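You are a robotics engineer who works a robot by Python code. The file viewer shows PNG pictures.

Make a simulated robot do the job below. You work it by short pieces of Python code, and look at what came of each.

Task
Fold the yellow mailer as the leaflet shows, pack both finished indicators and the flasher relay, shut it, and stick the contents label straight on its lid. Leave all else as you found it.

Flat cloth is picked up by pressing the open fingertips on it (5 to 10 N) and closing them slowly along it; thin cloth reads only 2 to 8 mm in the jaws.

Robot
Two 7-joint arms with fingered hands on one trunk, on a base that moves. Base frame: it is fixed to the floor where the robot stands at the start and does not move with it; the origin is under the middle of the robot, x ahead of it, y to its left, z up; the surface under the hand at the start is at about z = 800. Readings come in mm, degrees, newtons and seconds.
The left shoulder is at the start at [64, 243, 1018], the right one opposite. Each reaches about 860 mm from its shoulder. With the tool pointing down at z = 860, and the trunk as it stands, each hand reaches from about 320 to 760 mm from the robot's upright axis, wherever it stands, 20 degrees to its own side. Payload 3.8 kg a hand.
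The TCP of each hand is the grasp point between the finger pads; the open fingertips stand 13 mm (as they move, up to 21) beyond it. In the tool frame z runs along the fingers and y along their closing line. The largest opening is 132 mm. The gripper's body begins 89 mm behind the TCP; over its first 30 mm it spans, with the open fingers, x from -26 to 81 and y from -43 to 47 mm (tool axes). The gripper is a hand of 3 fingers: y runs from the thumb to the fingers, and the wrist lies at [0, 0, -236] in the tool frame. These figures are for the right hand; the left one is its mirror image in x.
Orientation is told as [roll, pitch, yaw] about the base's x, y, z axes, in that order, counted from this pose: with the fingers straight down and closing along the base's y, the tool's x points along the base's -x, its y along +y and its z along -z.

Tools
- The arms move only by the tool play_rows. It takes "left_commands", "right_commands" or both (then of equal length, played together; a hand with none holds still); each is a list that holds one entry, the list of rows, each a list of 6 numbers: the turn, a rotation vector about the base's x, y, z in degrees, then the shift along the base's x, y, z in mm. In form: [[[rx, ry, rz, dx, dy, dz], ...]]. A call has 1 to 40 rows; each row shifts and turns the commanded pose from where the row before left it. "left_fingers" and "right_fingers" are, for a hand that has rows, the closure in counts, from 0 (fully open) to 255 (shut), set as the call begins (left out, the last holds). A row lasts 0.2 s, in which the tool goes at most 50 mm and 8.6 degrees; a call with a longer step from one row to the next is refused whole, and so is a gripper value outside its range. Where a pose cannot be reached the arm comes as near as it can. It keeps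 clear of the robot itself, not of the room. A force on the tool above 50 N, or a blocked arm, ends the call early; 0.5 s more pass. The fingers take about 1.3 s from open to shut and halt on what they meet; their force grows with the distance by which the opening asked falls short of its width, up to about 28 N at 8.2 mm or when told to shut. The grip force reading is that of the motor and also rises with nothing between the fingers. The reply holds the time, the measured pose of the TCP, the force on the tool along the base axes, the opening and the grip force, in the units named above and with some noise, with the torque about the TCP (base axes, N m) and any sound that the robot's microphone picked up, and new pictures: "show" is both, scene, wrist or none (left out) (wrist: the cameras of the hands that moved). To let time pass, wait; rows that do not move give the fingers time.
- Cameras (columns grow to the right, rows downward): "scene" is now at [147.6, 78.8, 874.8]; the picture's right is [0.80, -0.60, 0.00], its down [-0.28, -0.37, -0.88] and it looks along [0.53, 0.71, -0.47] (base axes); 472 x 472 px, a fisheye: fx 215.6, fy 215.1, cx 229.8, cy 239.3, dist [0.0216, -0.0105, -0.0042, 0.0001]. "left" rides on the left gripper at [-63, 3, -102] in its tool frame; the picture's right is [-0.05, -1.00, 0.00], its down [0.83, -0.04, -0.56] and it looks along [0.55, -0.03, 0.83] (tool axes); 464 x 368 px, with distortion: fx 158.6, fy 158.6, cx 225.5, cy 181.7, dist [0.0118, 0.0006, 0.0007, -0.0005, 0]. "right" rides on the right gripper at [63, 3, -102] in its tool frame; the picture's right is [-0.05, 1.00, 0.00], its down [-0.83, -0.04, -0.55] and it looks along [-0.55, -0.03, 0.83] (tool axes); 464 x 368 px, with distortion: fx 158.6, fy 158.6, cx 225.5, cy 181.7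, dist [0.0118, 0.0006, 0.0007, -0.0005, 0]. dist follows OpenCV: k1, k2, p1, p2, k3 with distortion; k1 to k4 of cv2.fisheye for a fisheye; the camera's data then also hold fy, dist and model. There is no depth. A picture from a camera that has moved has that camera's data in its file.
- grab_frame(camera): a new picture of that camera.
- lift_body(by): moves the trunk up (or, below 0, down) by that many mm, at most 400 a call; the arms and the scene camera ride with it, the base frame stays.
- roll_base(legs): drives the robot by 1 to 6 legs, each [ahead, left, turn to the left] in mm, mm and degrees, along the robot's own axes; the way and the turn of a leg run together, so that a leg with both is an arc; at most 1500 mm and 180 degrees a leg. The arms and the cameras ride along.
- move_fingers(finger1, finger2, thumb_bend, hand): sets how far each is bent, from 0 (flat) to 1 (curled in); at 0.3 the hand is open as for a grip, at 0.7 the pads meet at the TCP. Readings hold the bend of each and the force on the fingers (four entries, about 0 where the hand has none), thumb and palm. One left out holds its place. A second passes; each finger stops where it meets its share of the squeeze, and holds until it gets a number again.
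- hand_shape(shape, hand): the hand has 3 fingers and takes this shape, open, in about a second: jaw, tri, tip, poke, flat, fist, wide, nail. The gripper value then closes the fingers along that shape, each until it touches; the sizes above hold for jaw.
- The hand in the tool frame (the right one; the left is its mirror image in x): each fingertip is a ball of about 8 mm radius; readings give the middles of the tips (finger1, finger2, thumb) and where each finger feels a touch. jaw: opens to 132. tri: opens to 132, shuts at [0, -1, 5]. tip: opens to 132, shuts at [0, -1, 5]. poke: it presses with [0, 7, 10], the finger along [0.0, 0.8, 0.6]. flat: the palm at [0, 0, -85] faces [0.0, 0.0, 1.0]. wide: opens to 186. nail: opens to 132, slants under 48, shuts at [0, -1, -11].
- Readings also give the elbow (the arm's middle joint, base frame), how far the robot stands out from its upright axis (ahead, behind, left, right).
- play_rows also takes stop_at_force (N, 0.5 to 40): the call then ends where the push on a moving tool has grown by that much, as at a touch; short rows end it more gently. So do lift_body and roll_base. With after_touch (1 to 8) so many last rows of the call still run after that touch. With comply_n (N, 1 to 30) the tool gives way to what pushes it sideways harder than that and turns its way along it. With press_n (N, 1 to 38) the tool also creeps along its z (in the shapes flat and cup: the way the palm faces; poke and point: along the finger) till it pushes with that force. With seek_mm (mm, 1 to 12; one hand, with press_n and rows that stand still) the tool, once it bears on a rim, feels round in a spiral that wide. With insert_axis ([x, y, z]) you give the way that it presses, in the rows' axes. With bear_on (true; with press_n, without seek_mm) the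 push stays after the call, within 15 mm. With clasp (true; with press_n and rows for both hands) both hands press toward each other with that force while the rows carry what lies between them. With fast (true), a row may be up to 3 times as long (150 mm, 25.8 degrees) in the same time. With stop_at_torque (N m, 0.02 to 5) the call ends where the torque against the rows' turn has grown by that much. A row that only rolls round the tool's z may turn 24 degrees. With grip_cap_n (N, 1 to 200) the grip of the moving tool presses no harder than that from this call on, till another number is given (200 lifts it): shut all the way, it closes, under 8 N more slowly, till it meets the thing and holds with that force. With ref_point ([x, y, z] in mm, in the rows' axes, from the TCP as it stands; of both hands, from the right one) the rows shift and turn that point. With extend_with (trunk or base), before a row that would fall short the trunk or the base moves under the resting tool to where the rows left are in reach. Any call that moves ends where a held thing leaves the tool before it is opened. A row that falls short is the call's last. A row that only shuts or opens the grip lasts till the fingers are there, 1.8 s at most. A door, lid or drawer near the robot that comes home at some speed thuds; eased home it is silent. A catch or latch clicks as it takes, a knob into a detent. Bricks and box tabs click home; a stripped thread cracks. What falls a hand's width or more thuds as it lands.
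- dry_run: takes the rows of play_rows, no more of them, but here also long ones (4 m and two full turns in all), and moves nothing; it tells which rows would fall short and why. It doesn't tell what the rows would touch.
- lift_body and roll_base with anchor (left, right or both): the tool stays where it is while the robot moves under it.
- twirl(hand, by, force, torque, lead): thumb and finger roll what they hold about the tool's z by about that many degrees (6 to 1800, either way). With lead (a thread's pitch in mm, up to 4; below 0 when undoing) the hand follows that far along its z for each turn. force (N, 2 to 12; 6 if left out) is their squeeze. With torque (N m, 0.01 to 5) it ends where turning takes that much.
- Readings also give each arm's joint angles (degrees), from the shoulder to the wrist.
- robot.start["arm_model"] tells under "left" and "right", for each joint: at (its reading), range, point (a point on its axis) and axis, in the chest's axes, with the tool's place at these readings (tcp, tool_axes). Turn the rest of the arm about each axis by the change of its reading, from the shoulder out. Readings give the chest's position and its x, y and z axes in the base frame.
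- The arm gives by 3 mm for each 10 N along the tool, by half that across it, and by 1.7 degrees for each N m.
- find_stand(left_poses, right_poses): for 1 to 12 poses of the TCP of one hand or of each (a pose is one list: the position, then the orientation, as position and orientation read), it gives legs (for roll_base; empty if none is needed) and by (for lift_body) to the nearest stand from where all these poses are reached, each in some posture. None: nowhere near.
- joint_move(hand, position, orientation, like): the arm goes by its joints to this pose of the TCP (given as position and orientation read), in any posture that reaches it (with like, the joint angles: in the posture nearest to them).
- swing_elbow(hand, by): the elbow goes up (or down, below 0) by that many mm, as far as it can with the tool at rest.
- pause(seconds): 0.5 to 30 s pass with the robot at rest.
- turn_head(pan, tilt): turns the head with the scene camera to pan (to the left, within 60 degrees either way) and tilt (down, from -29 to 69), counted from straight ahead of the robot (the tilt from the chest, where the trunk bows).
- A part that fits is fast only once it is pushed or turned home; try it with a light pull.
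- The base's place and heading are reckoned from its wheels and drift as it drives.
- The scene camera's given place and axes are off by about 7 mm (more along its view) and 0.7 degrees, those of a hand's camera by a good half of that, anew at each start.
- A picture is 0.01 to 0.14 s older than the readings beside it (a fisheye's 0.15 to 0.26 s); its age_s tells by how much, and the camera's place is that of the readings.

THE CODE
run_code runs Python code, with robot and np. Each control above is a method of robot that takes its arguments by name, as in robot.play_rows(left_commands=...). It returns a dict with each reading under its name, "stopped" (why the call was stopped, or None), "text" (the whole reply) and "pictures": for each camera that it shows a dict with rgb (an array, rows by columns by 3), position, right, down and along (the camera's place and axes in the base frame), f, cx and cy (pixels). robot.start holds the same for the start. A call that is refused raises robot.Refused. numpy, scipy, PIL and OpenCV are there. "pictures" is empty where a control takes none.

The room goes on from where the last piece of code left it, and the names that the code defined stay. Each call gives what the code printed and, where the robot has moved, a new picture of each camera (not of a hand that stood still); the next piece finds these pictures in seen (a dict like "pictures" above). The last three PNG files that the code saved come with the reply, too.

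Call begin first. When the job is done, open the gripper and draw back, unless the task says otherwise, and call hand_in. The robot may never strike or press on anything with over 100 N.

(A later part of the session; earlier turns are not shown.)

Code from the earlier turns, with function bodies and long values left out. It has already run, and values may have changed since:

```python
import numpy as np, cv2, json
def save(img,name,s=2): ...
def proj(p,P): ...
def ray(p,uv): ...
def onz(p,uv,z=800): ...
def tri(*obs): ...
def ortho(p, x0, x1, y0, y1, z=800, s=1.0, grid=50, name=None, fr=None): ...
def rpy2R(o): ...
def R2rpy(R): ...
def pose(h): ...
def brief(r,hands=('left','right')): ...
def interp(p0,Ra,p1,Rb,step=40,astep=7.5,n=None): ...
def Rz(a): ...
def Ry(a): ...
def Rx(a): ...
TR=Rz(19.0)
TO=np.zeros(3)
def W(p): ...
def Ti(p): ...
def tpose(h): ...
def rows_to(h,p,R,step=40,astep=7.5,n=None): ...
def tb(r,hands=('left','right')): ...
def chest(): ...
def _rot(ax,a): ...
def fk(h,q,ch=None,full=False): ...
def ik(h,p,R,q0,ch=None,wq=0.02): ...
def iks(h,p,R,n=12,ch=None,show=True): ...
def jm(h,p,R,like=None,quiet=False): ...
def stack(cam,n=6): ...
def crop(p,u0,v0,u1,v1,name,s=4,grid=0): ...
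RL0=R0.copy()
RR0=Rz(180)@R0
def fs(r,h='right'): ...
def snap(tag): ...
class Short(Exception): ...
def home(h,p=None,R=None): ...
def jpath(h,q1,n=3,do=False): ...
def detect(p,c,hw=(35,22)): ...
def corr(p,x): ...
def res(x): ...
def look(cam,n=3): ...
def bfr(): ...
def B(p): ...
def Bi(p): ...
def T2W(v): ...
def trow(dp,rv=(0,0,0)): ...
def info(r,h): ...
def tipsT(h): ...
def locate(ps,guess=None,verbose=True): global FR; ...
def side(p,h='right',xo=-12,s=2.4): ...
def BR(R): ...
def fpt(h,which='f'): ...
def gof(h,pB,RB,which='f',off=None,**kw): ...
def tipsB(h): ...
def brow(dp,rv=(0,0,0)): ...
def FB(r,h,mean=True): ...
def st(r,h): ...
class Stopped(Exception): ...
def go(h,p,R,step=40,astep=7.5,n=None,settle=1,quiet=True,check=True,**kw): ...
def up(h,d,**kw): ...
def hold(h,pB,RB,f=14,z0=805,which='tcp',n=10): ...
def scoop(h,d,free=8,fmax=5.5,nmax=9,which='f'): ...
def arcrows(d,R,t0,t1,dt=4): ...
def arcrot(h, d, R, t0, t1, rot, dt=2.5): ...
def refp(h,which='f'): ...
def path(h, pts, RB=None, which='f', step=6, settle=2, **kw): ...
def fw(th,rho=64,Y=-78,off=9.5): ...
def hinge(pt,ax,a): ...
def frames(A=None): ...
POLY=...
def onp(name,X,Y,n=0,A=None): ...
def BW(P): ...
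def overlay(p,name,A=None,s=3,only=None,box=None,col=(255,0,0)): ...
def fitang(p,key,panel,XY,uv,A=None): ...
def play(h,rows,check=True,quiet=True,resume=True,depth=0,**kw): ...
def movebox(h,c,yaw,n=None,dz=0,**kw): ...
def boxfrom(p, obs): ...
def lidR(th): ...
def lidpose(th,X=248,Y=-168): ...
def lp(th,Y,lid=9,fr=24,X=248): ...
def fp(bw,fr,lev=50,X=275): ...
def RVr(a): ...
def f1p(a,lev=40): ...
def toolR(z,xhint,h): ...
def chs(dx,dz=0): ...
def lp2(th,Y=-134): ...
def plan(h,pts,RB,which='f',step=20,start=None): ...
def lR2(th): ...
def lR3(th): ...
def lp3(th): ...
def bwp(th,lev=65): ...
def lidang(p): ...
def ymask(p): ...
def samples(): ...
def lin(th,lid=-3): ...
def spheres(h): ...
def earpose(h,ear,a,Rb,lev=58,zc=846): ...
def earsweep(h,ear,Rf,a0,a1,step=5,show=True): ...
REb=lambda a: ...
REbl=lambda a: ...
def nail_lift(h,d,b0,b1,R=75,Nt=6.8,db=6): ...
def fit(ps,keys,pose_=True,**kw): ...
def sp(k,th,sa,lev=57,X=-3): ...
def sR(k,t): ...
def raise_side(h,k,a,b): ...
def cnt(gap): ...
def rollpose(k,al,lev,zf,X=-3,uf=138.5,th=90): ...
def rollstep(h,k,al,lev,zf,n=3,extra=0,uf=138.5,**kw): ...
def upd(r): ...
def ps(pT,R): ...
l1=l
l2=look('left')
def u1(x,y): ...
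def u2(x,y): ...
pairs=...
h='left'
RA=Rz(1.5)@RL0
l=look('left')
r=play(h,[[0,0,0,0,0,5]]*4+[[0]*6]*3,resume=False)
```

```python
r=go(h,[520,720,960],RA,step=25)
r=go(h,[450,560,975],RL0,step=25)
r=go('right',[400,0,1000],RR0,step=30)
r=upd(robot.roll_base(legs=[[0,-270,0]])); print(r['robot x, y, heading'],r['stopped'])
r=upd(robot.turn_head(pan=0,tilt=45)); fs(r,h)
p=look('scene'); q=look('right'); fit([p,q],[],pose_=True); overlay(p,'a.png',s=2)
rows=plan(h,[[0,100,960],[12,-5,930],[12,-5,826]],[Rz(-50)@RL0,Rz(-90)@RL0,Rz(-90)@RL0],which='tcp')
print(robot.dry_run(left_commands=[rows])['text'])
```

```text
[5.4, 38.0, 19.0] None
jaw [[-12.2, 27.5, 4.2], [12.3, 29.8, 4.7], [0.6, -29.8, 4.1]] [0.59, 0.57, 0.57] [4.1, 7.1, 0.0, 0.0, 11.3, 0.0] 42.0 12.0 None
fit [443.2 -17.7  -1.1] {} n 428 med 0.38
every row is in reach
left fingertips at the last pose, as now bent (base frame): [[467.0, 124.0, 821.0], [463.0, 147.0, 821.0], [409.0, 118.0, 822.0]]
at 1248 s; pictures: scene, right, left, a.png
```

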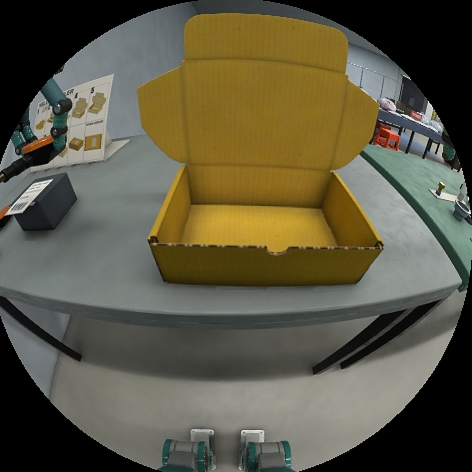

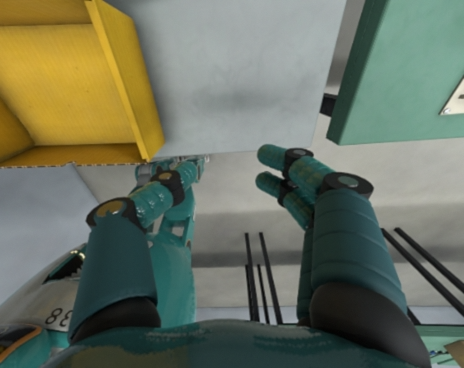

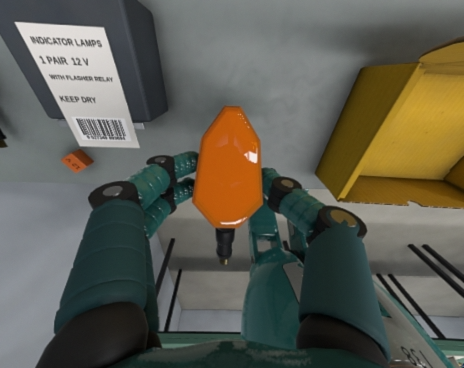

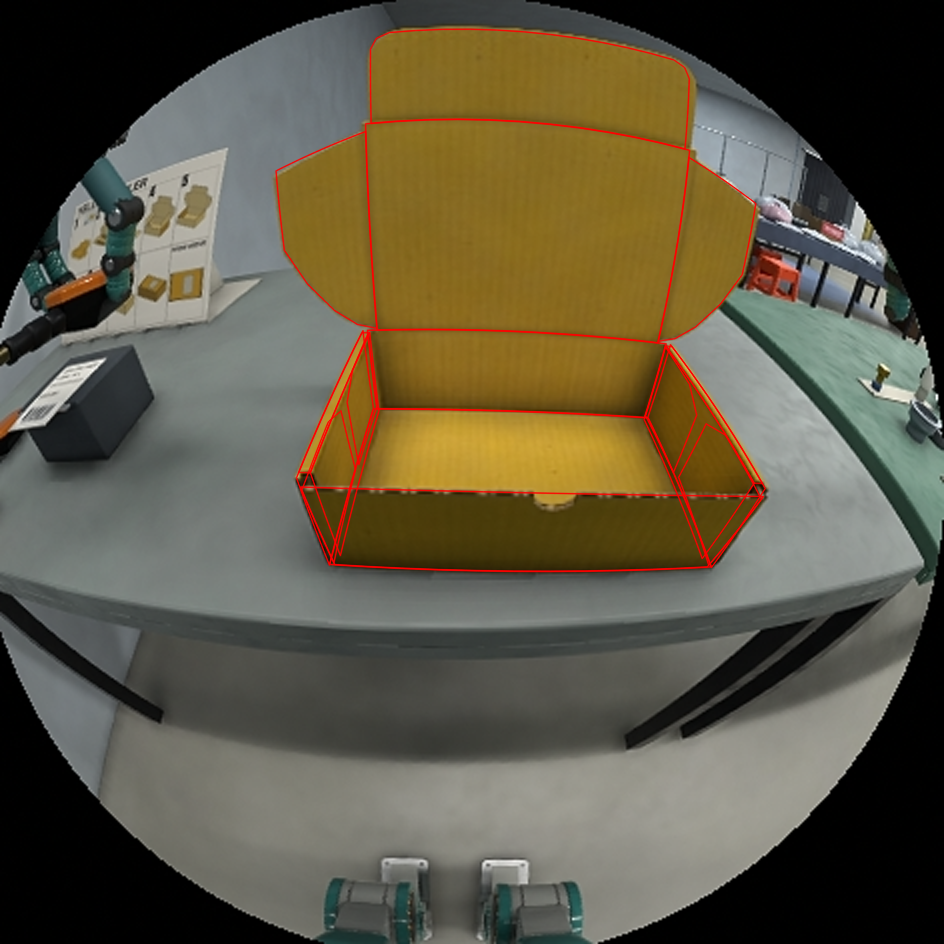

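```python
RM=Rz(-90)@RL0
r=path(h,[[-10,220,965],[-5,100,950],[14,-5,920],[16,-5,850]],[Rz(-45)@RL0,RM,RM,RM],which='tcp',step=25); tb(r,(h,))
r=play(h,[[0,0,0,0,0,-3]]*5+[[0,0,0,0,0,-1.5]]*9,stop_at_force=1.5); tb(r,(h,)); print(Bi(tpose(h)[0]).round(1)); fs(r,h)
```

```text
t 1253.6 stopped: None
  left [458.1 -22.7 850.1] [  0.2  -0.1 -90.8] F [ 0.8 -0.2 -0.2] w 42.0 g 12.4 J [107, 19, -105, 79, -75, 61, -105]
  > left joints allow a turn about the tool's z of: [60.0, -310.0]
t 1256.7 stopped: stopped in row 13 (left hand): the force on the tool changed by as much as was asked; the commanded pose now lies on the row's line, as far along as the tool got
  left [458.9 -22.2 825.8] [  0.2  -0.1 -90.8] F [-0.2 -0.7  0.7] w 42.0 g 12.2 J [104, 17, -106, 77, -76, 59, -105]
  > left joints allow a turn about the tool's z of: [60.0, -310.0]
  > stopped in row 13 (left hand): the force on the tool changed by as much as was asked; the commanded pose now lies on the row's line, as far along as the tool got
[ 15.8  -4.2 825.8]
jaw [[-12.2, 27.5, 4.2], [11.5, 30.1, 3.8], [0.6, -29.8, 4.1]] [0.59, 0.57, 0.57] [4.2, 7.2, 0.0, 0.0, 11.5, 0.0] 42.0 12.2 stopped in row 13 (left hand): the force on the tool changed by as much as was asked; the commanded pose now lies on the row's line, as far along as the tool got
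at 1257 s; pictures: scene, left
```

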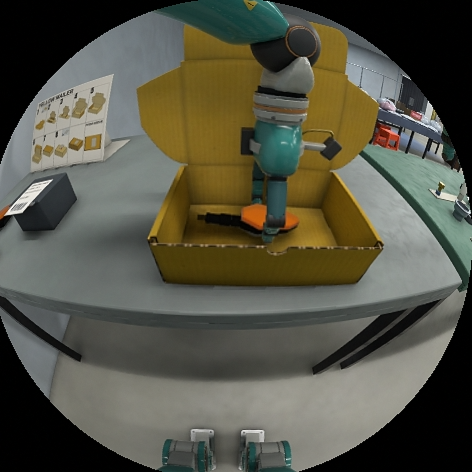

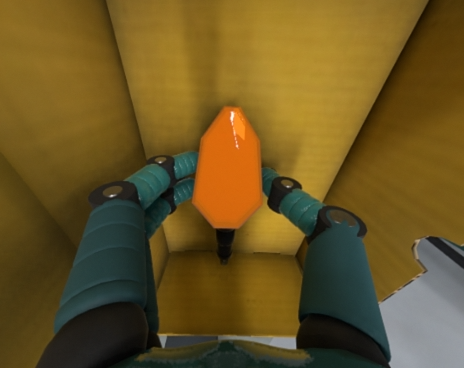

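```python
r=play(h,[[0]*6]*4,left_fingers=134); fs(r,h); print(FB(r,h))
r=play(h,[[0,0,0,0,0,5]]*6+[[0,0,0,0,0,20]]*3+[[0]*6]); 
r=path(h,[[-25,20,925],[-25,30,915]],[Rz(-45)@RL0,RL0],which='tcp',step=25)
l=look('left'); p=look('scene'); fit([p],[],pose_=True)
_=ortho(l,-100,100,-140,140,z=833,s=3.5,name='a.png',fr=bfr())
```

```text
jaw [[-11.1, 38.8, 5.1], [11.7, 40.2, 5.7], [-0.1, -40.0, 3.8]] [0.51, 0.51, 0.51] [0.1, 0.1, 0.0, 0.0, 0.0, 0.0] 62.8 0.1 None
[-0.1  0.   0.2]
fit [442.9 -18.1  -1. ] {} n 318 med 0.31
at 1265 s; pictures: scene, left, a.png
```

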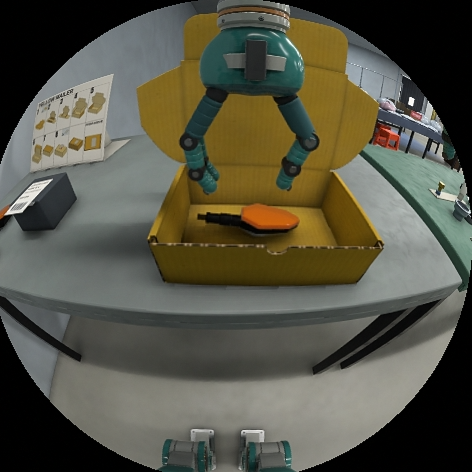

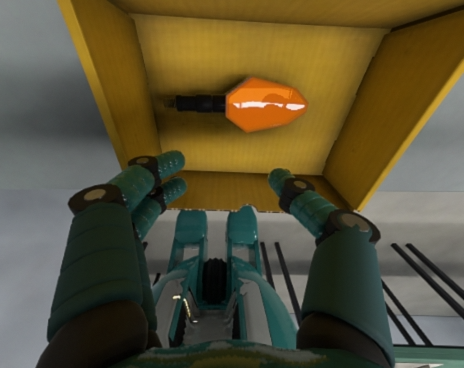

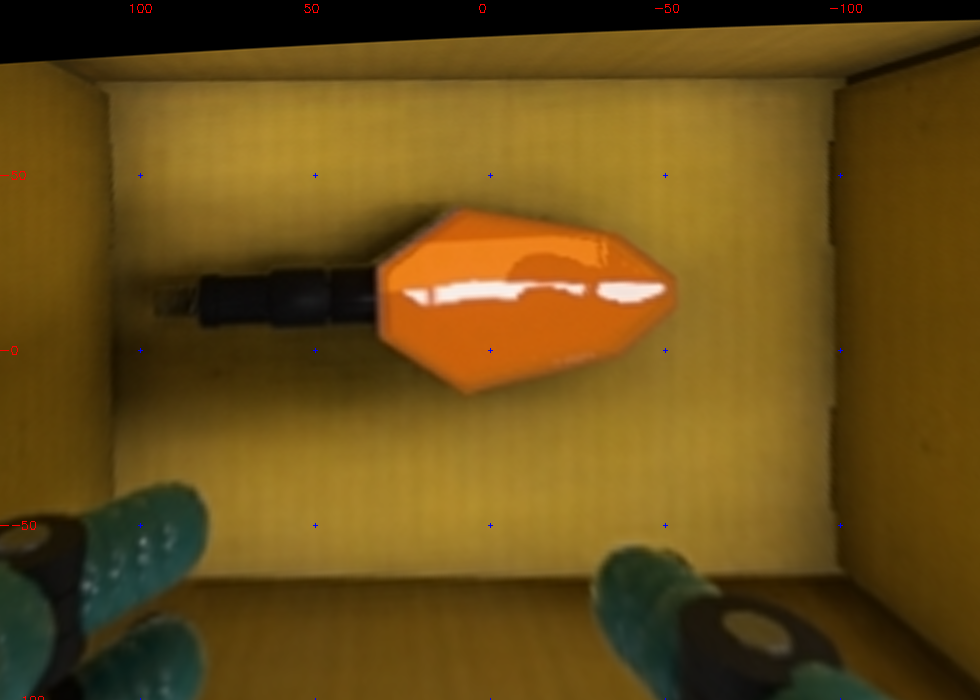

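```python
RT=Ry(-15)@RL0
r=play(h,[[0]*6]*2,left_fingers=148)
r=path(h,[[-28,-10,880],[-28,-10,827]],RT,which='t',step=12); st(r,h)
r=path(h,[[22,-10,827]],RT,which='t',step=4,stop_at_force=3); st(r,h)
r=path(h,[[0,-10,832],[-20,-10,910]],RT,which='t',step=12)
l=look('left'); p=look('scene'); fit([p],[],pose_=True)
_=ortho(l,-100,100,-140,140,z=833,s=3.5,name='a.png',fr=bfr())
```

```text
L tips [[-14.4, 64.3, 831.3], [-38.6, 64.9, 824.9], [-27.1, -8.7, 829.0]] F [-0.4  0.3 -0. ] ff [0.0, 0.1, 0.1, 0.1, 0.0, 0.0] touch None |  []
L tips [[32.8, 62.4, 826.2], [8.6, 63.1, 819.7], [19.6, -10.5, 824.1]] F [-0.2  0.3  0.2] ff [0.0, 0.0, 0.0, 0.1, 0.1, 0.1] touch None |  []
fit [442.7 -18.2  -0.9] {} n 316 med 0.22
at 1274 s; pictures: scene, left, a.png
```

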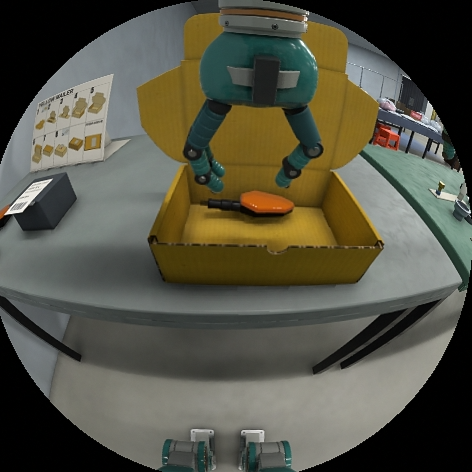

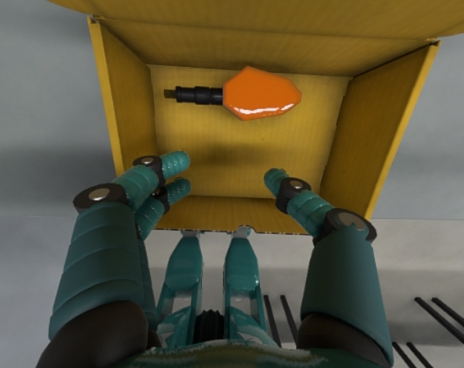

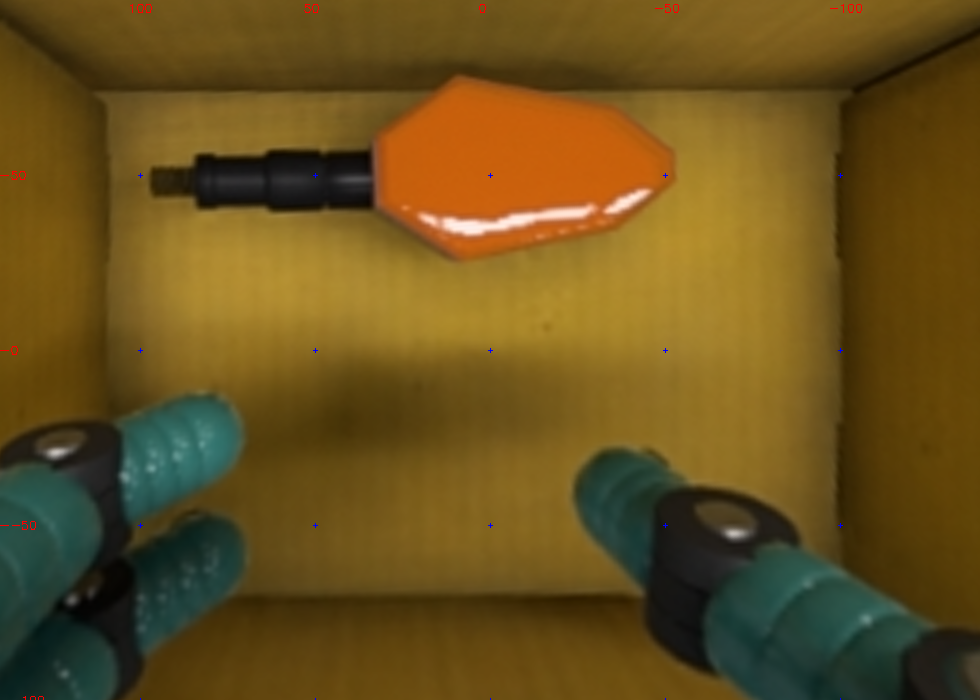

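```python
r=path(h,[[-20,30,965],[-10,300,975]],RL0,which='tcp',step=30)
r=play(h,[[0]*6]*2,left_fingers=118)
r=upd(robot.roll_base(legs=[[0,270,0]])); print(r['robot x, y, heading'],r['stopped'])
RA=Rz(1.5)@RL0
r=go(h,[502,645,940],RA,step=30)
r=go(h,[502,645,868],RA,step=20,settle=2); tb(r,(h,))
l=look('left'); _=ortho(l,330,600,520,730,z=830,s=4,name='a.png',fr=(TO,TR)); print(tipsT(h).round(1))
```

```text
[-83.3, 288.7, 18.7] None
t 1284.3 stopped: None
  left [502.  644.8 866.3] [ 0.  -0.1  1.4] F [0.4 0.4 0.6] w 70.3 g 0.1 J [106, 69, -123, 92, -69, 53, -57]
  > left joints allow a turn about the tool's z of: [110.0, -240.0]
[[512.7 687.5 861.8]
 [488.9 687.5 861.1]
 [502.5 600.6 862.4]]
at 1284 s; pictures: scene, right, left, a.png
```

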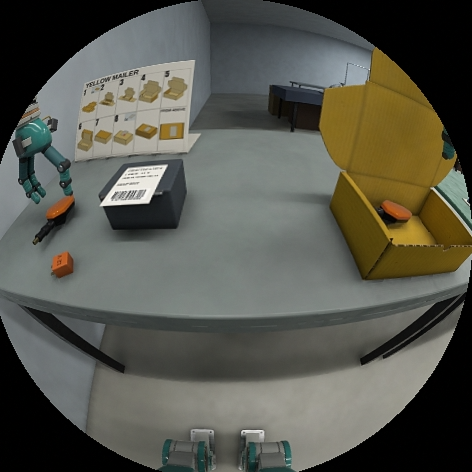

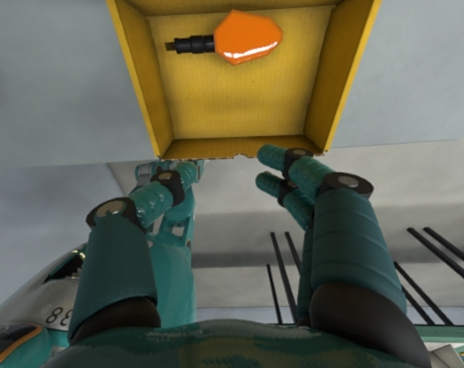

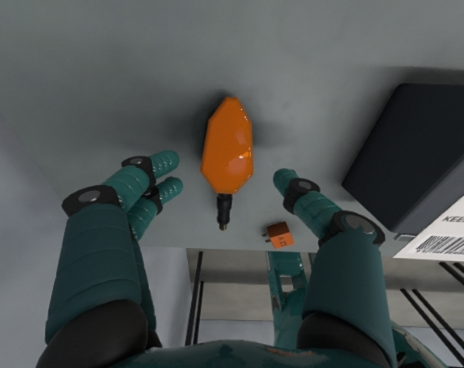

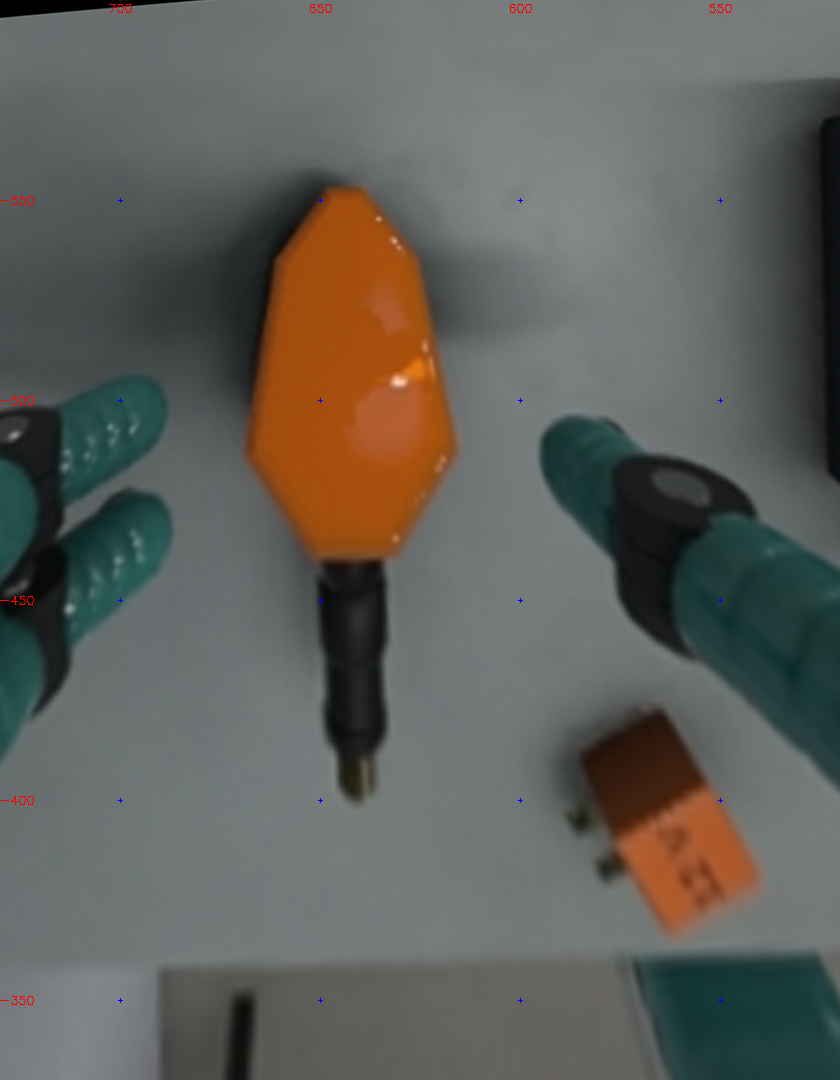

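```python
r=go(h,[501.5,643,825],RA,step=6,settle=1,stop_at_force=3); tb(r,(h,))
r=play(h,[[0]*6]*6,left_fingers=255,grip_cap_n=12); fs(r,h)
r=play(h,[[0,0,0,0,0,5]]*4+[[0]*6]*3,resume=False); fs(r,h); print(r['left_mean force'],r['left_torque'])
assert 36<r['left_grip_width']<50
r=go(h,[500,640,960],RA,step=25)
r=go(h,[450,560,975],RL0,step=25)
r=upd(robot.roll_base(legs=[[0,-270,0]])); print(r['robot x, y, heading'],r['stopped']); fs(r,h)
p=look('scene'); q=look('right'); fit([p,q],[],pose_=True); overlay(p,'a.png',s=2)
RP=Rz(90)@RL0
rows=plan(h,[[-10,220,965],[-5,130,950],[-15,50,920],[-15,50,826]],[Rz(45)@RL0,RP,RP,RP],which='tcp')
print(robot.dry_run(left_commands=[rows])['text'])
```

```text
t 1286.3 stopped: None
  left [501.6 643.9 825.4] [ 0.  -0.1  1.4] F [0.7 0.1 0.1] w 70.3 g 0.1 J [101, 66, -123, 89, -71, 48, -56]
  > left joints allow a turn about the tool's z of: [120.0, -240.0]
jaw [[-11.6, 26.8, 4.8], [11.7, 30.9, 4.3], [0.2, -29.8, 3.8]] [0.58, 0.56, 0.57] [5.6, 6.0, 0.1, 0.0, 11.5, 0.0] 42.9 12.6 None
jaw [[-11.6, 26.8, 4.8], [11.7, 30.9, 4.3], [0.2, -29.8, 3.8]] [0.58, 0.56, 0.57] [5.7, 5.9, 0.0, 0.1, 11.5, 0.0] 42.9 12.2 None
[0.33, -0.04, -0.29] [0.04, -0.01, -0.01]
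[6.3, 37.8, 18.9] None
jaw [[-11.6, 26.8, 4.8], [11.7, 30.9, 4.3], [0.2, -29.8, 3.8]] [0.59, 0.56, 0.57] [5.2, 6.2, 0.0, 0.0, 11.5, 0.0] 42.9 12.0 None
fit [443.7 -21.3  -1.3] {} n 424 med 0.39
every row is in reach
left fingertips at the last pose, as now bent (base frame): [[367.0, 172.0, 820.0], [371.0, 148.0, 820.0], [425.0, 177.0, 821.0]]
at 1296 s; pictures: scene, right, left, a.png
```

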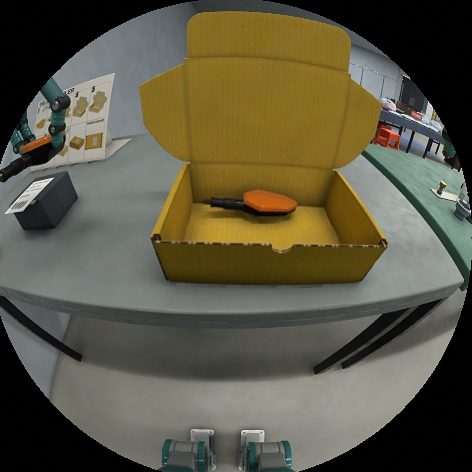

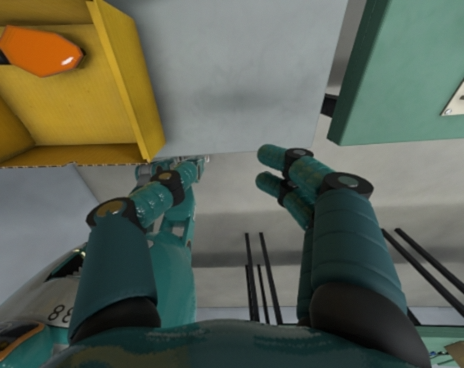

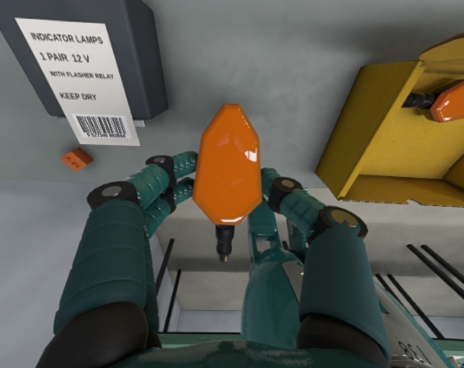

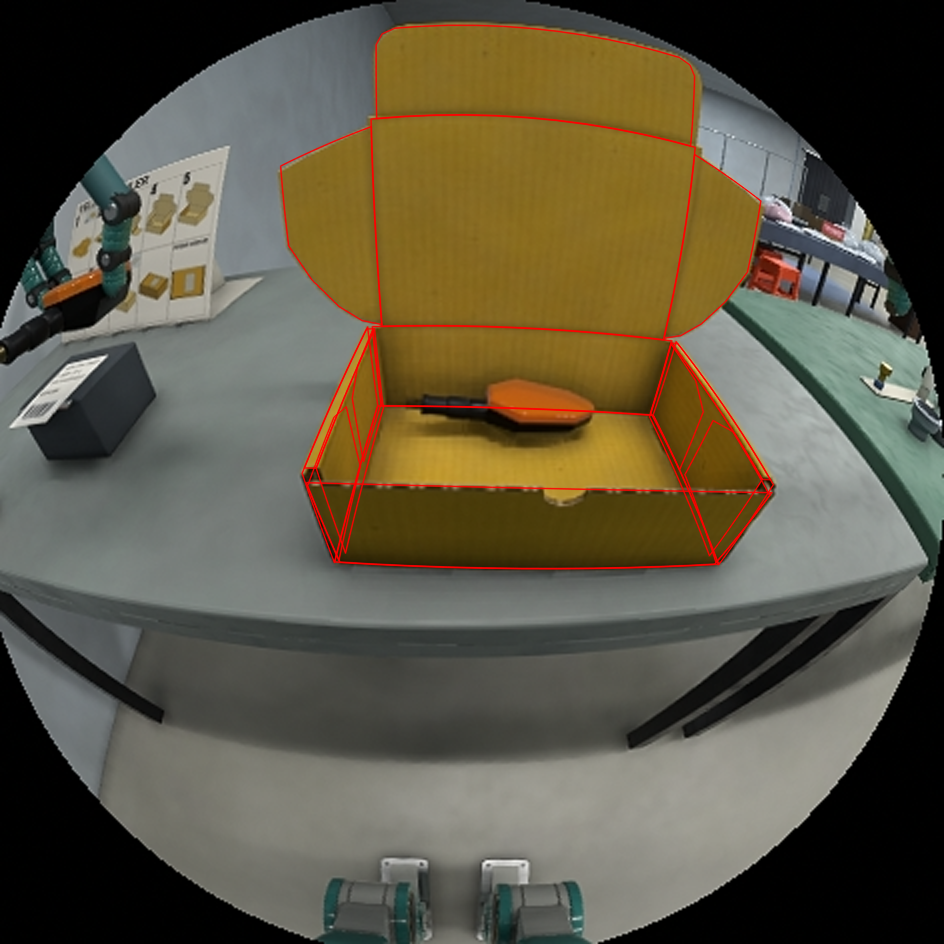

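```python
r=path(h,[[-10,220,965],[-10,130,950],[-17,48,920],[-17,48,850]],[Rz(45)@RL0,RP,RP,RP],which='tcp',step=25); tb(r,(h,))
r=play(h,[[0,0,0,0,0,-3]]*5+[[0,0,0,0,0,-1.5]]*9,stop_at_force=1.5); print(Bi(tpose(h)[0]).round(1),r['stopped']); fs(r,h); print(r['left_touch'])
```

```text
t 1301.4 stopped: None
  left [428.1  27.8 849.4] [-0.1  0.2 88.8] F [ 0.3  0.9 -0.7] w 42.8 g 12.4 J [124, 20, -127, 95, -59, 39, 74]
  > left joints allow a turn about the tool's z of: [250.0, -130.0]
[-17.6  50.  828.9] stopped in row 11 (left hand): the force on the tool changed by as much as was asked; the commanded pose now lies on the row's line, as far along as the tool got
jaw [[-11.6, 26.8, 4.8], [12.0, 29.7, 4.5], [0.2, -29.8, 3.8]] [0.59, 0.57, 0.57] [5.3, 6.4, 0.1, 0.0, 11.8, 0.0] 42.9 11.8 stopped in row 11 (left hand): the force on the tool changed by as much as was asked; the commanded pose now lies on the row's line, as far along as the tool got
[[-11.0, 21.1, 4.6], [11.7, 24.8, 4.1], [0.7, -23.7, 3.8]]
at 1304 s; pictures: scene, left
```

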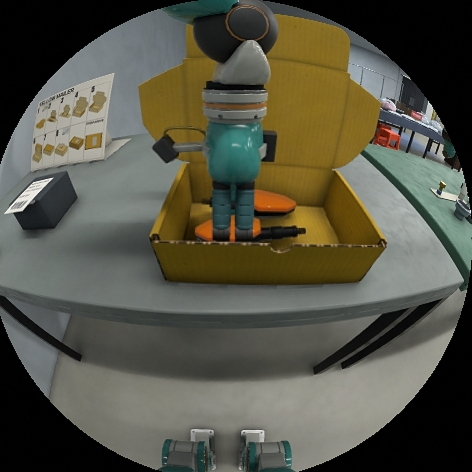

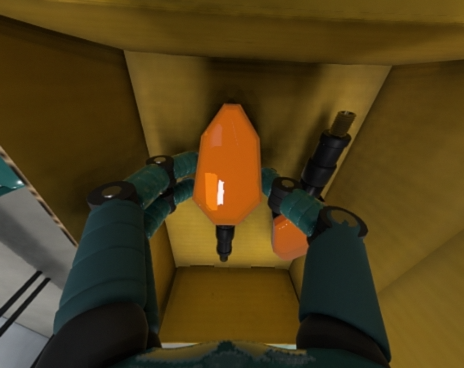

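```python
r=play(h,[[0]*6]*4,left_fingers=136); fs(r,h); print(FB(r,h))
r=play(h,[[0,0,0,0,0,5]]*6+[[0,0,0,0,0,20]]*3+[[0]*6]); 
r=path(h,[[-25,40,925],[-25,30,925]],[Rz(45)@RL0,RL0],which='tcp',step=25)
l=look('left'); p=look('scene'); fit([p],[],pose_=True)
_=ortho(l,-100,100,-140,140,z=833,s=3.5,name='a.png',fr=bfr())
r=path(h,[[-20,30,965],[-10,280,975]],RL0,which='tcp',step=30)
r=play(h,[[0]*6]*2,left_fingers=150)
r=upd(robot.roll_base(legs=[[-20,220,0]])); print(r['robot x, y, heading'],r['stopped'])
RQ=Rz(30-90)@RL0
r=go(h,[375,556,940],RQ,step=30)
r=go(h,[375,556,870],RQ,step=20,settle=2); tb(r,(h,))
l=look('left'); _=ortho(l,310,440,490,620,z=823,s=6,name='b.png',fr=(TO,TR),grid=20); print(tipsT(h).round(1))
```

```text
jaw [[-11.6, 37.5, 5.5], [12.3, 37.9, 4.7], [-0.3, -40.1, 3.7]] [0.52, 0.52, 0.52] [0.1, 0.0, 0.0, 0.0, 0.0, 0.0] 60.9 0.1 None
[ 0.  -0.   0.2]
fit [443.6 -18.8  -1.3] {} n 301 med 0.3
[-84.8, 238.1, 18.7] None
t 1322.2 stopped: None
  left [375.1 556.5 872.2] [ -0.3   0.1 -60.2] F [ 0.3 -0.2 -0.5] w 54.7 g 0.1 J [106, 80, -118, 120, -88, 55, -94]
  > left joints allow a turn about the tool's z of: [80.0, -260.0]
[[412.1 564.4 866.4]
 [399.4 584.5 866.7]
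 [344.3 538.4 868.3]]
at 1322 s; pictures: scene, right, left, a.png, b.png
```

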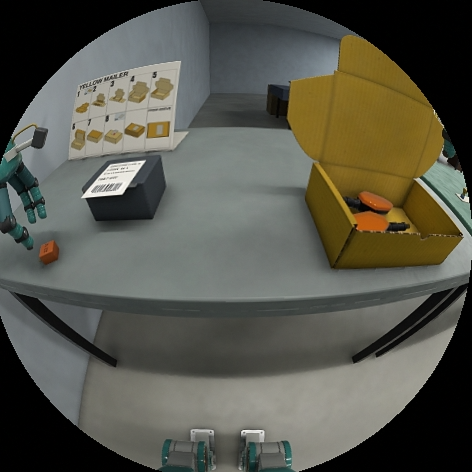

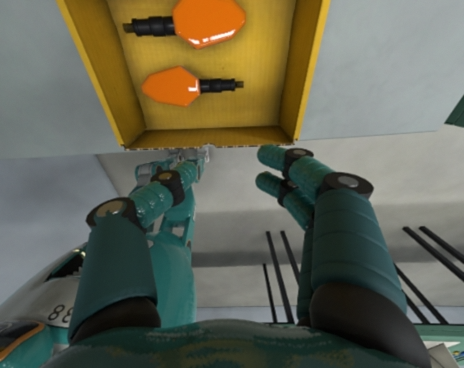

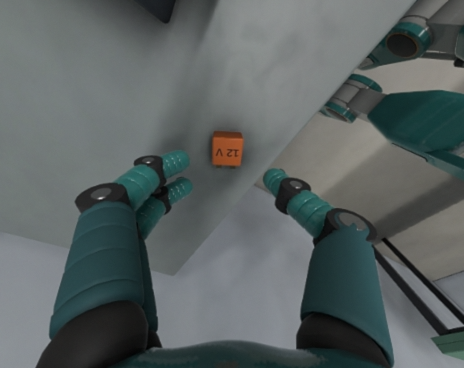

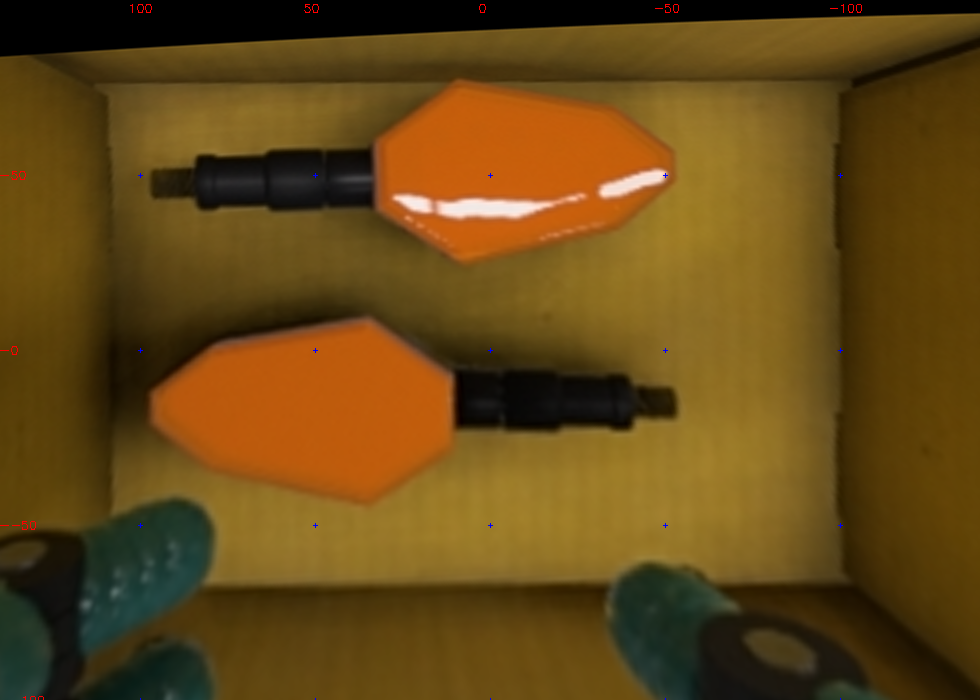

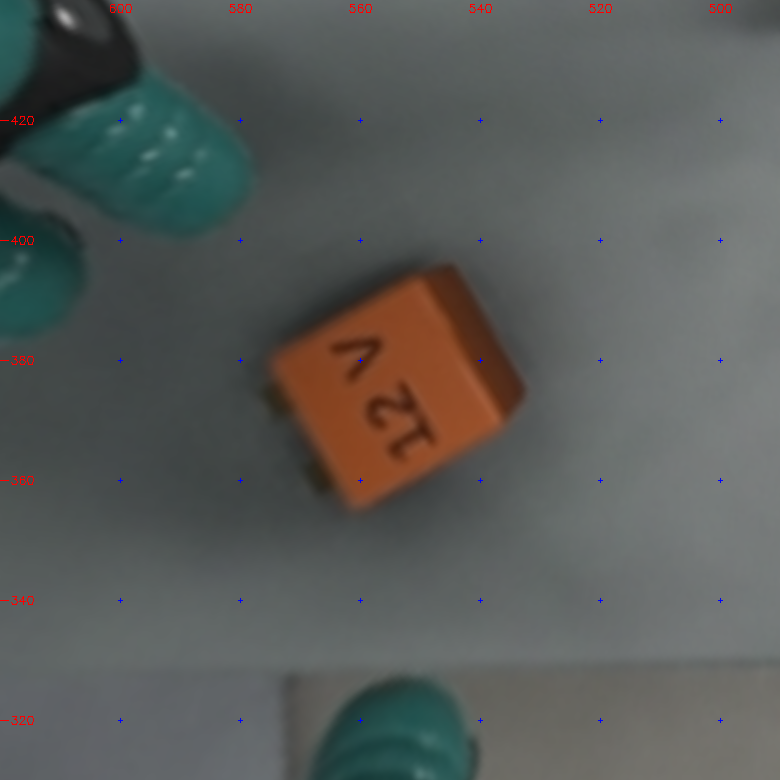

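```python
r=go(h,[374.7,555.3,816.5],RQ,step=6,settle=1,stop_at_force=3); tb(r,(h,))
r=play(h,[[0]*6]*6,left_fingers=255,grip_cap_n=10); fs(r,h); print(r['left_touch'])
r=play(h,[[0,0,0,0,0,5]]*4+[[0]*6]*3,resume=False); fs(r,h)
assert 22<r['left_grip_width']<34
r=go(h,[385,545,960],RQ,step=25)
r=go(h,[420,480,975],RQ,step=25)
r=upd(robot.roll_base(legs=[[10,-250,0]])); print(r['robot x, y, heading'],r['stopped']); fs(r,h)
r=go('right',[380,-330,1000],RR0,step=30)
p=look('scene'); q=look('right'); fit([p,q],[],pose_=True); overlay(p,'a.png',s=2)
rows=plan(h,[[-10,130,950],[0,-86,920],[0,-86,820]],[RM,RM,RM],which='tcp')
print(robot.dry_run(left_commands=[rows])['text'])
```

```text
t 1324.9 stopped: None
  left [375.1 555.8 814.6] [  0.2   0.3 -60.2] F [-0.4 -0.4  0. ] w 54.7 g 0.0 J [100, 74, -121, 117, -96, 48, -89]
  > left joints allow a turn about the tool's z of: [80.0, -260.0]
jaw [[-11.8, 21.4, 5.0], [12.3, 20.9, 4.6], [0.7, -21.7, 2.8]] [0.62, 0.62, 0.61] [4.1, 4.0, 0.0, 0.0, 8.3, 0.0] 28.0 10.3 None
[[-11.2, 14.8, 5.5], [11.9, 14.8, 5.4], [-0.1, -14.9, 4.6]]
jaw [[-11.8, 21.4, 5.0], [12.3, 20.9, 4.6], [0.7, -21.7, 2.8]] [0.63, 0.62, 0.61] [4.1, 4.1, 0.1, 0.0, 8.2, 0.1] 28.0 10.1 None
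[0.3, 7.6, 18.7] None
jaw [[-11.8, 19.7, 4.5], [12.3, 20.9, 4.6], [0.7, -21.7, 2.8]] [0.63, 0.62, 0.61] [4.8, 3.5, 0.0, 0.1, 8.4, 0.1] 28.2 10.4 None
fit [442.5 -17.4  -1.4] {} n 408 med 0.35
every row is in reach
left fingertips at the last pose, as now bent (base frame): [[473.0, 39.0, 814.0], [466.0, 63.0, 814.0], [429.0, 38.0, 816.0]]
at 1336 s; pictures: scene, right, left, a.png
```

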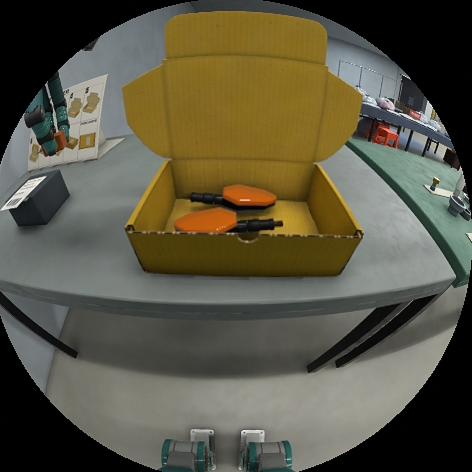

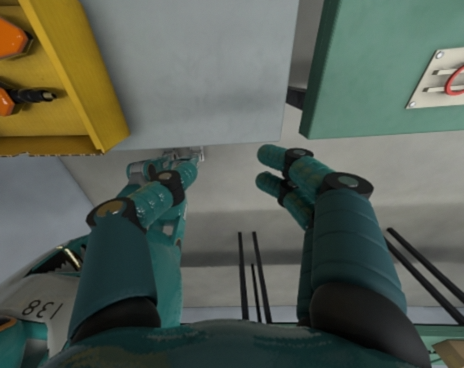

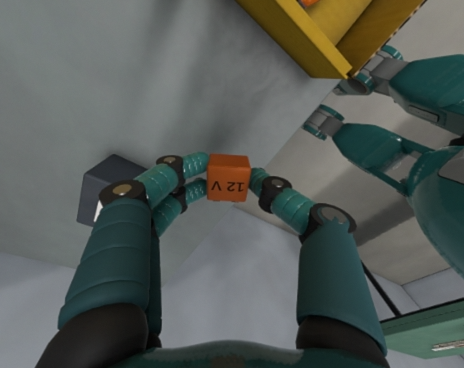

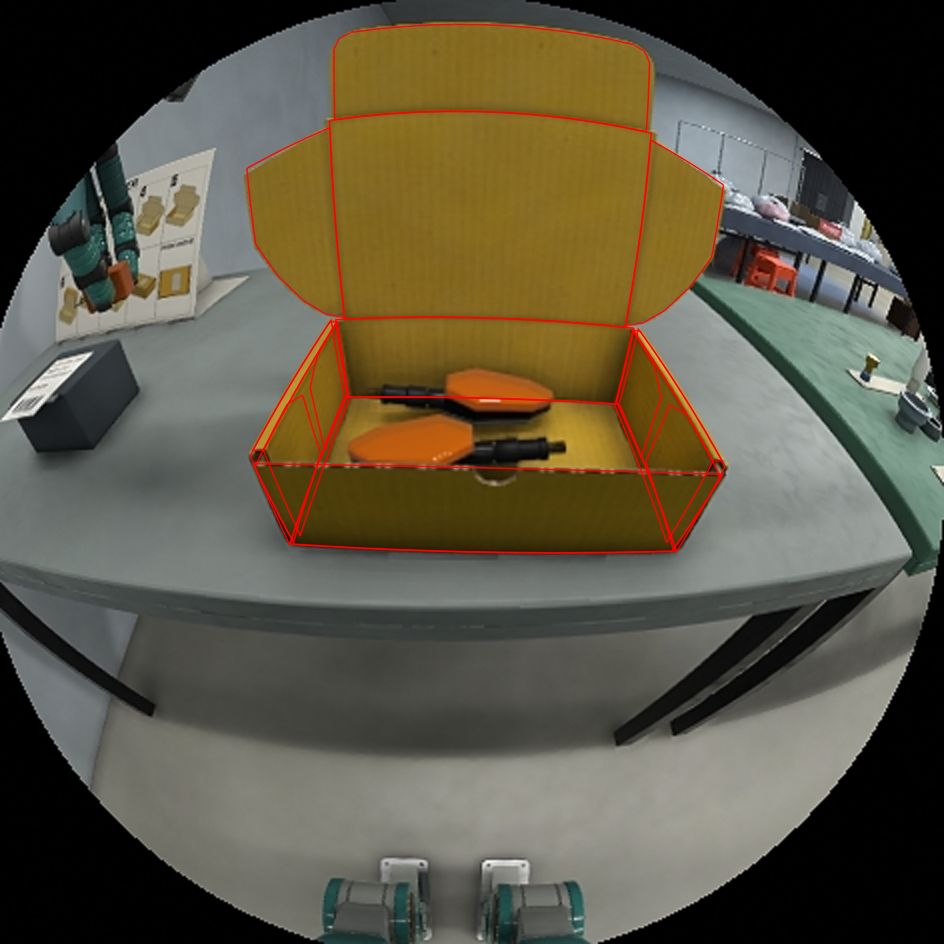

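```python
r=path(h,[[-10,130,955],[5,-83,925],[5,-83,842]],[RM,RM,RM],which='tcp',step=25); tb(r,(h,))
r=play(h,[[0,0,0,0,0,-3]]*5+[[0,0,0,0,0,-1.5]]*10,stop_at_force=1.5); print(Bi(tpose(h)[0]).round(1),r['stopped']); fs(r,h); print(r['left_touch'])
if Bi(tpose(h)[0])[2]<821:
    r=play(h,[[0]*6]*4,left_fingers=172); fs(r,h)
    r=play(h,[[0,0,0,0,0,5]]*6+[[0,0,0,0,0,20]]*4+[[0]*6]); 
    r=path(h,[[-25,-20,930],[-25,0,930]],[Rz(-45)@RL0,RL0],which='tcp',step=25)
    l=look('left'); p=look('scene'); fit([p],[],pose_=True)
    _=ortho(l,-100,100,-140,140,z=828,s=3.5,name='a.png',fr=bfr())
```

```text
t 1340.4 stopped: None
  left [ 444.5 -102.3  841.4] [  0.3  -0.3 -91.6] F [ 0.9  0.3 -0.9] w 27.6 g 9.8 J [107, 11, -104, 70, -74, 62, -105]
  > left joints allow a turn about the tool's z of: [60.0, -310.0]
[  4.1 -84.5 817.3] stopped in row 13 (left hand): the force on the tool changed by as much as was asked; the commanded pose now lies on the row's line, as far along as the tool got
jaw [[-11.8, 19.7, 4.5], [12.3, 20.9, 4.6], [0.7, -21.7, 2.8]] [0.63, 0.62, 0.61] [5.0, 3.5, 0.0, 0.0, 8.3, 0.0] 27.7 10.0 stopped in row 13 (left hand): the force on the tool changed by as much as was asked; the commanded pose now lies on the row's line, as far along as the tool got
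[[-10.4, 14.9, 5.6], [11.9, 14.6, 4.5], [0.2, -14.6, 2.9]]
jaw [[-12.6, 28.8, 4.7], [12.3, 29.6, 4.6], [-0.6, -32.1, 4.3]] [0.57, 0.57, 0.56] [0.0, 0.9, 0.0, 0.1, 0.0, 0.0] 44.1 0.0 None
fit [442.5 -18.2  -1.3] {} n 309 med 0.25
at 1352 s; pictures: scene, left, a.png
```

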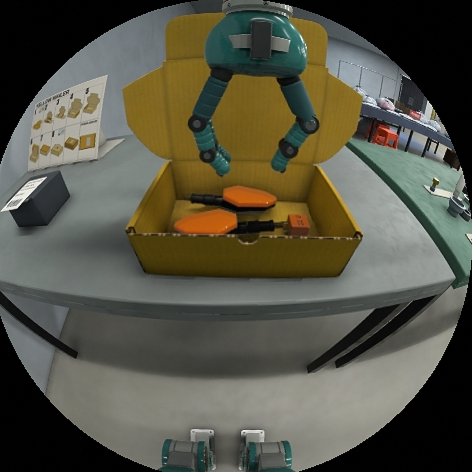

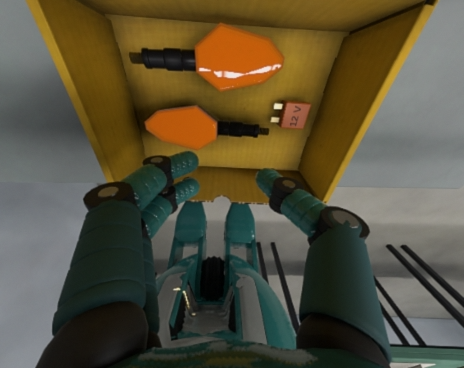

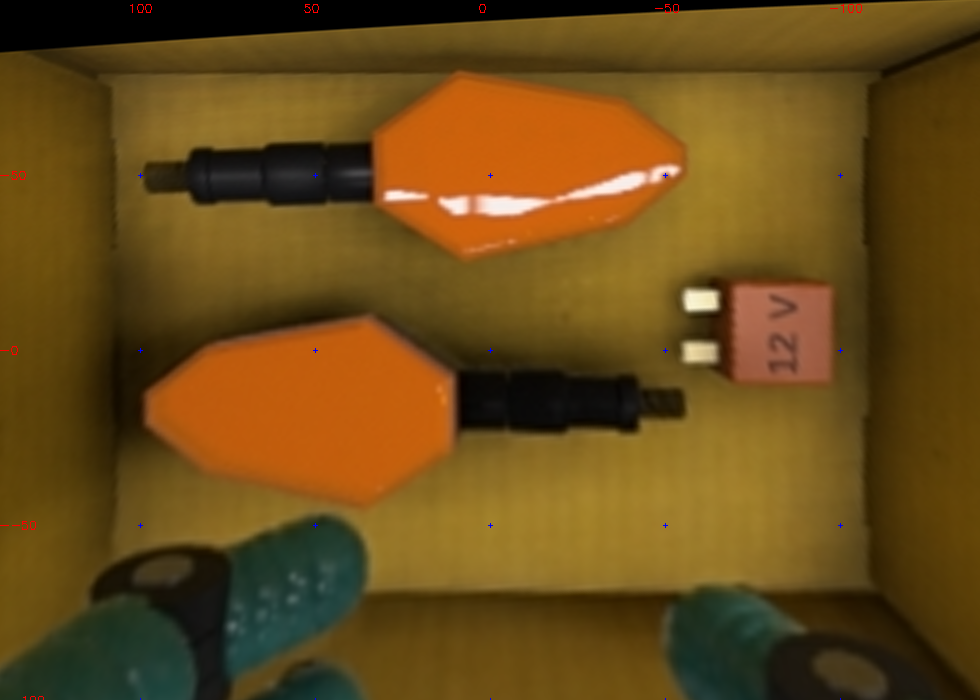

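```python
print(POLY['fl'],POLY['tuck'],POLY['lid'])
r=path('left',[[-25,100,990],[0,300,1020]],RL0,which='tcp',step=30)
r=upd(robot.roll_base(legs=[[-40,-25,0]])); print(r['robot x, y, heading'],r['stopped'])
p=look('scene'); l=look('left'); q=look('right'); fit([p,l,q],[],pose_=True)
def tuckpose(ph,lid=None,lev=45,Y=90,beta=25):
    A={'tuck':ph}
    if lid is not None: A['lid']=lid
    F=frames(A)['tuck']; t=F[:3,0]; P=onp('tuck',328+lev,Y,0,A)
    z=-np.cos(np.radians(beta))*np.array([0,1.,0])-np.sin(np.radians(beta))*t
    x=t-(t@z)*z; x/=np.linalg.norm(x); y=np.cross(z,x); R=np.c_[x,y,z]
    return P-4.5*z,R
P0,R0=tuckpose(0); print(P0,R0.round(2))
pts=[P0-R0[:,2]*80,P0]+[tuckpose(a)[0] for a in (35,70,105)]; Rs=[R0,R0]+[tuckpose(a)[1] for a in (35,70,105)]
print(robot.dry_run(left_commands=[plan('left',pts,Rs,which='tcp')])['text'])
RH=Ry(-6)@RR0
print(robot.dry_run(right_commands=[plan('right',[[-50,-45,950],[-50,-45,816]],[RH,RH],which='tcp')])['text'])
overlay(p,'a.png',s=2)
```

```text
[(164, 117), (168, 133), (181, 151), (205, 171), (235, 187), (300, 187), (321, 117)] [(327, -113), (388, -113), (397, -109), (401, -100), (401, 100), (397, 109), (388, 113), (327, 113)] [(162.5, -117), (327, -117), (327, 117), (162.5, 117)]
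[-26.7, -25.2, 18.8] None
fit [443.9 -17.1  -1.5] {} n 528 med 0.36
[ 105.05383705   94.07838504 1091.06680062] [[ 0.08 -1.   -0.04]
 [-0.42  0.   -0.91]
 [ 0.9   0.09 -0.42]]
left hand would fall short: row 5 (row 5: joint 3, 5 at its end (1 is at the shoulder); short by 5.0 mm and 6.0 degrees; another posture of the arm reaches the last pose; with extend_with the robot looks for a place from which the rows are in reach)
left fingertips at the last pose, as now bent (base frame): [[441.0, 262.0, 1049.0], [446.0, 264.0, 1026.0], [461.0, 205.0, 1037.0]]
right hand would fall short: row 1, 2 (row 1: joint 3, 6 at its end (1 is at the shoulder); short by 24.0 mm and 8.0 degrees; the last pose is in reach with the trunk moved by -150.0 mm; with extend_with the robot looks for a place from which the rows are in reach)
right fingertips at the last pose, as now bent (base frame): [[374.0, 52.0, 838.0], [368.0, 76.0, 839.0], [402.0, 74.0, 787.0]]
at 1357 s; pictures: scene, right, left, a.png
```

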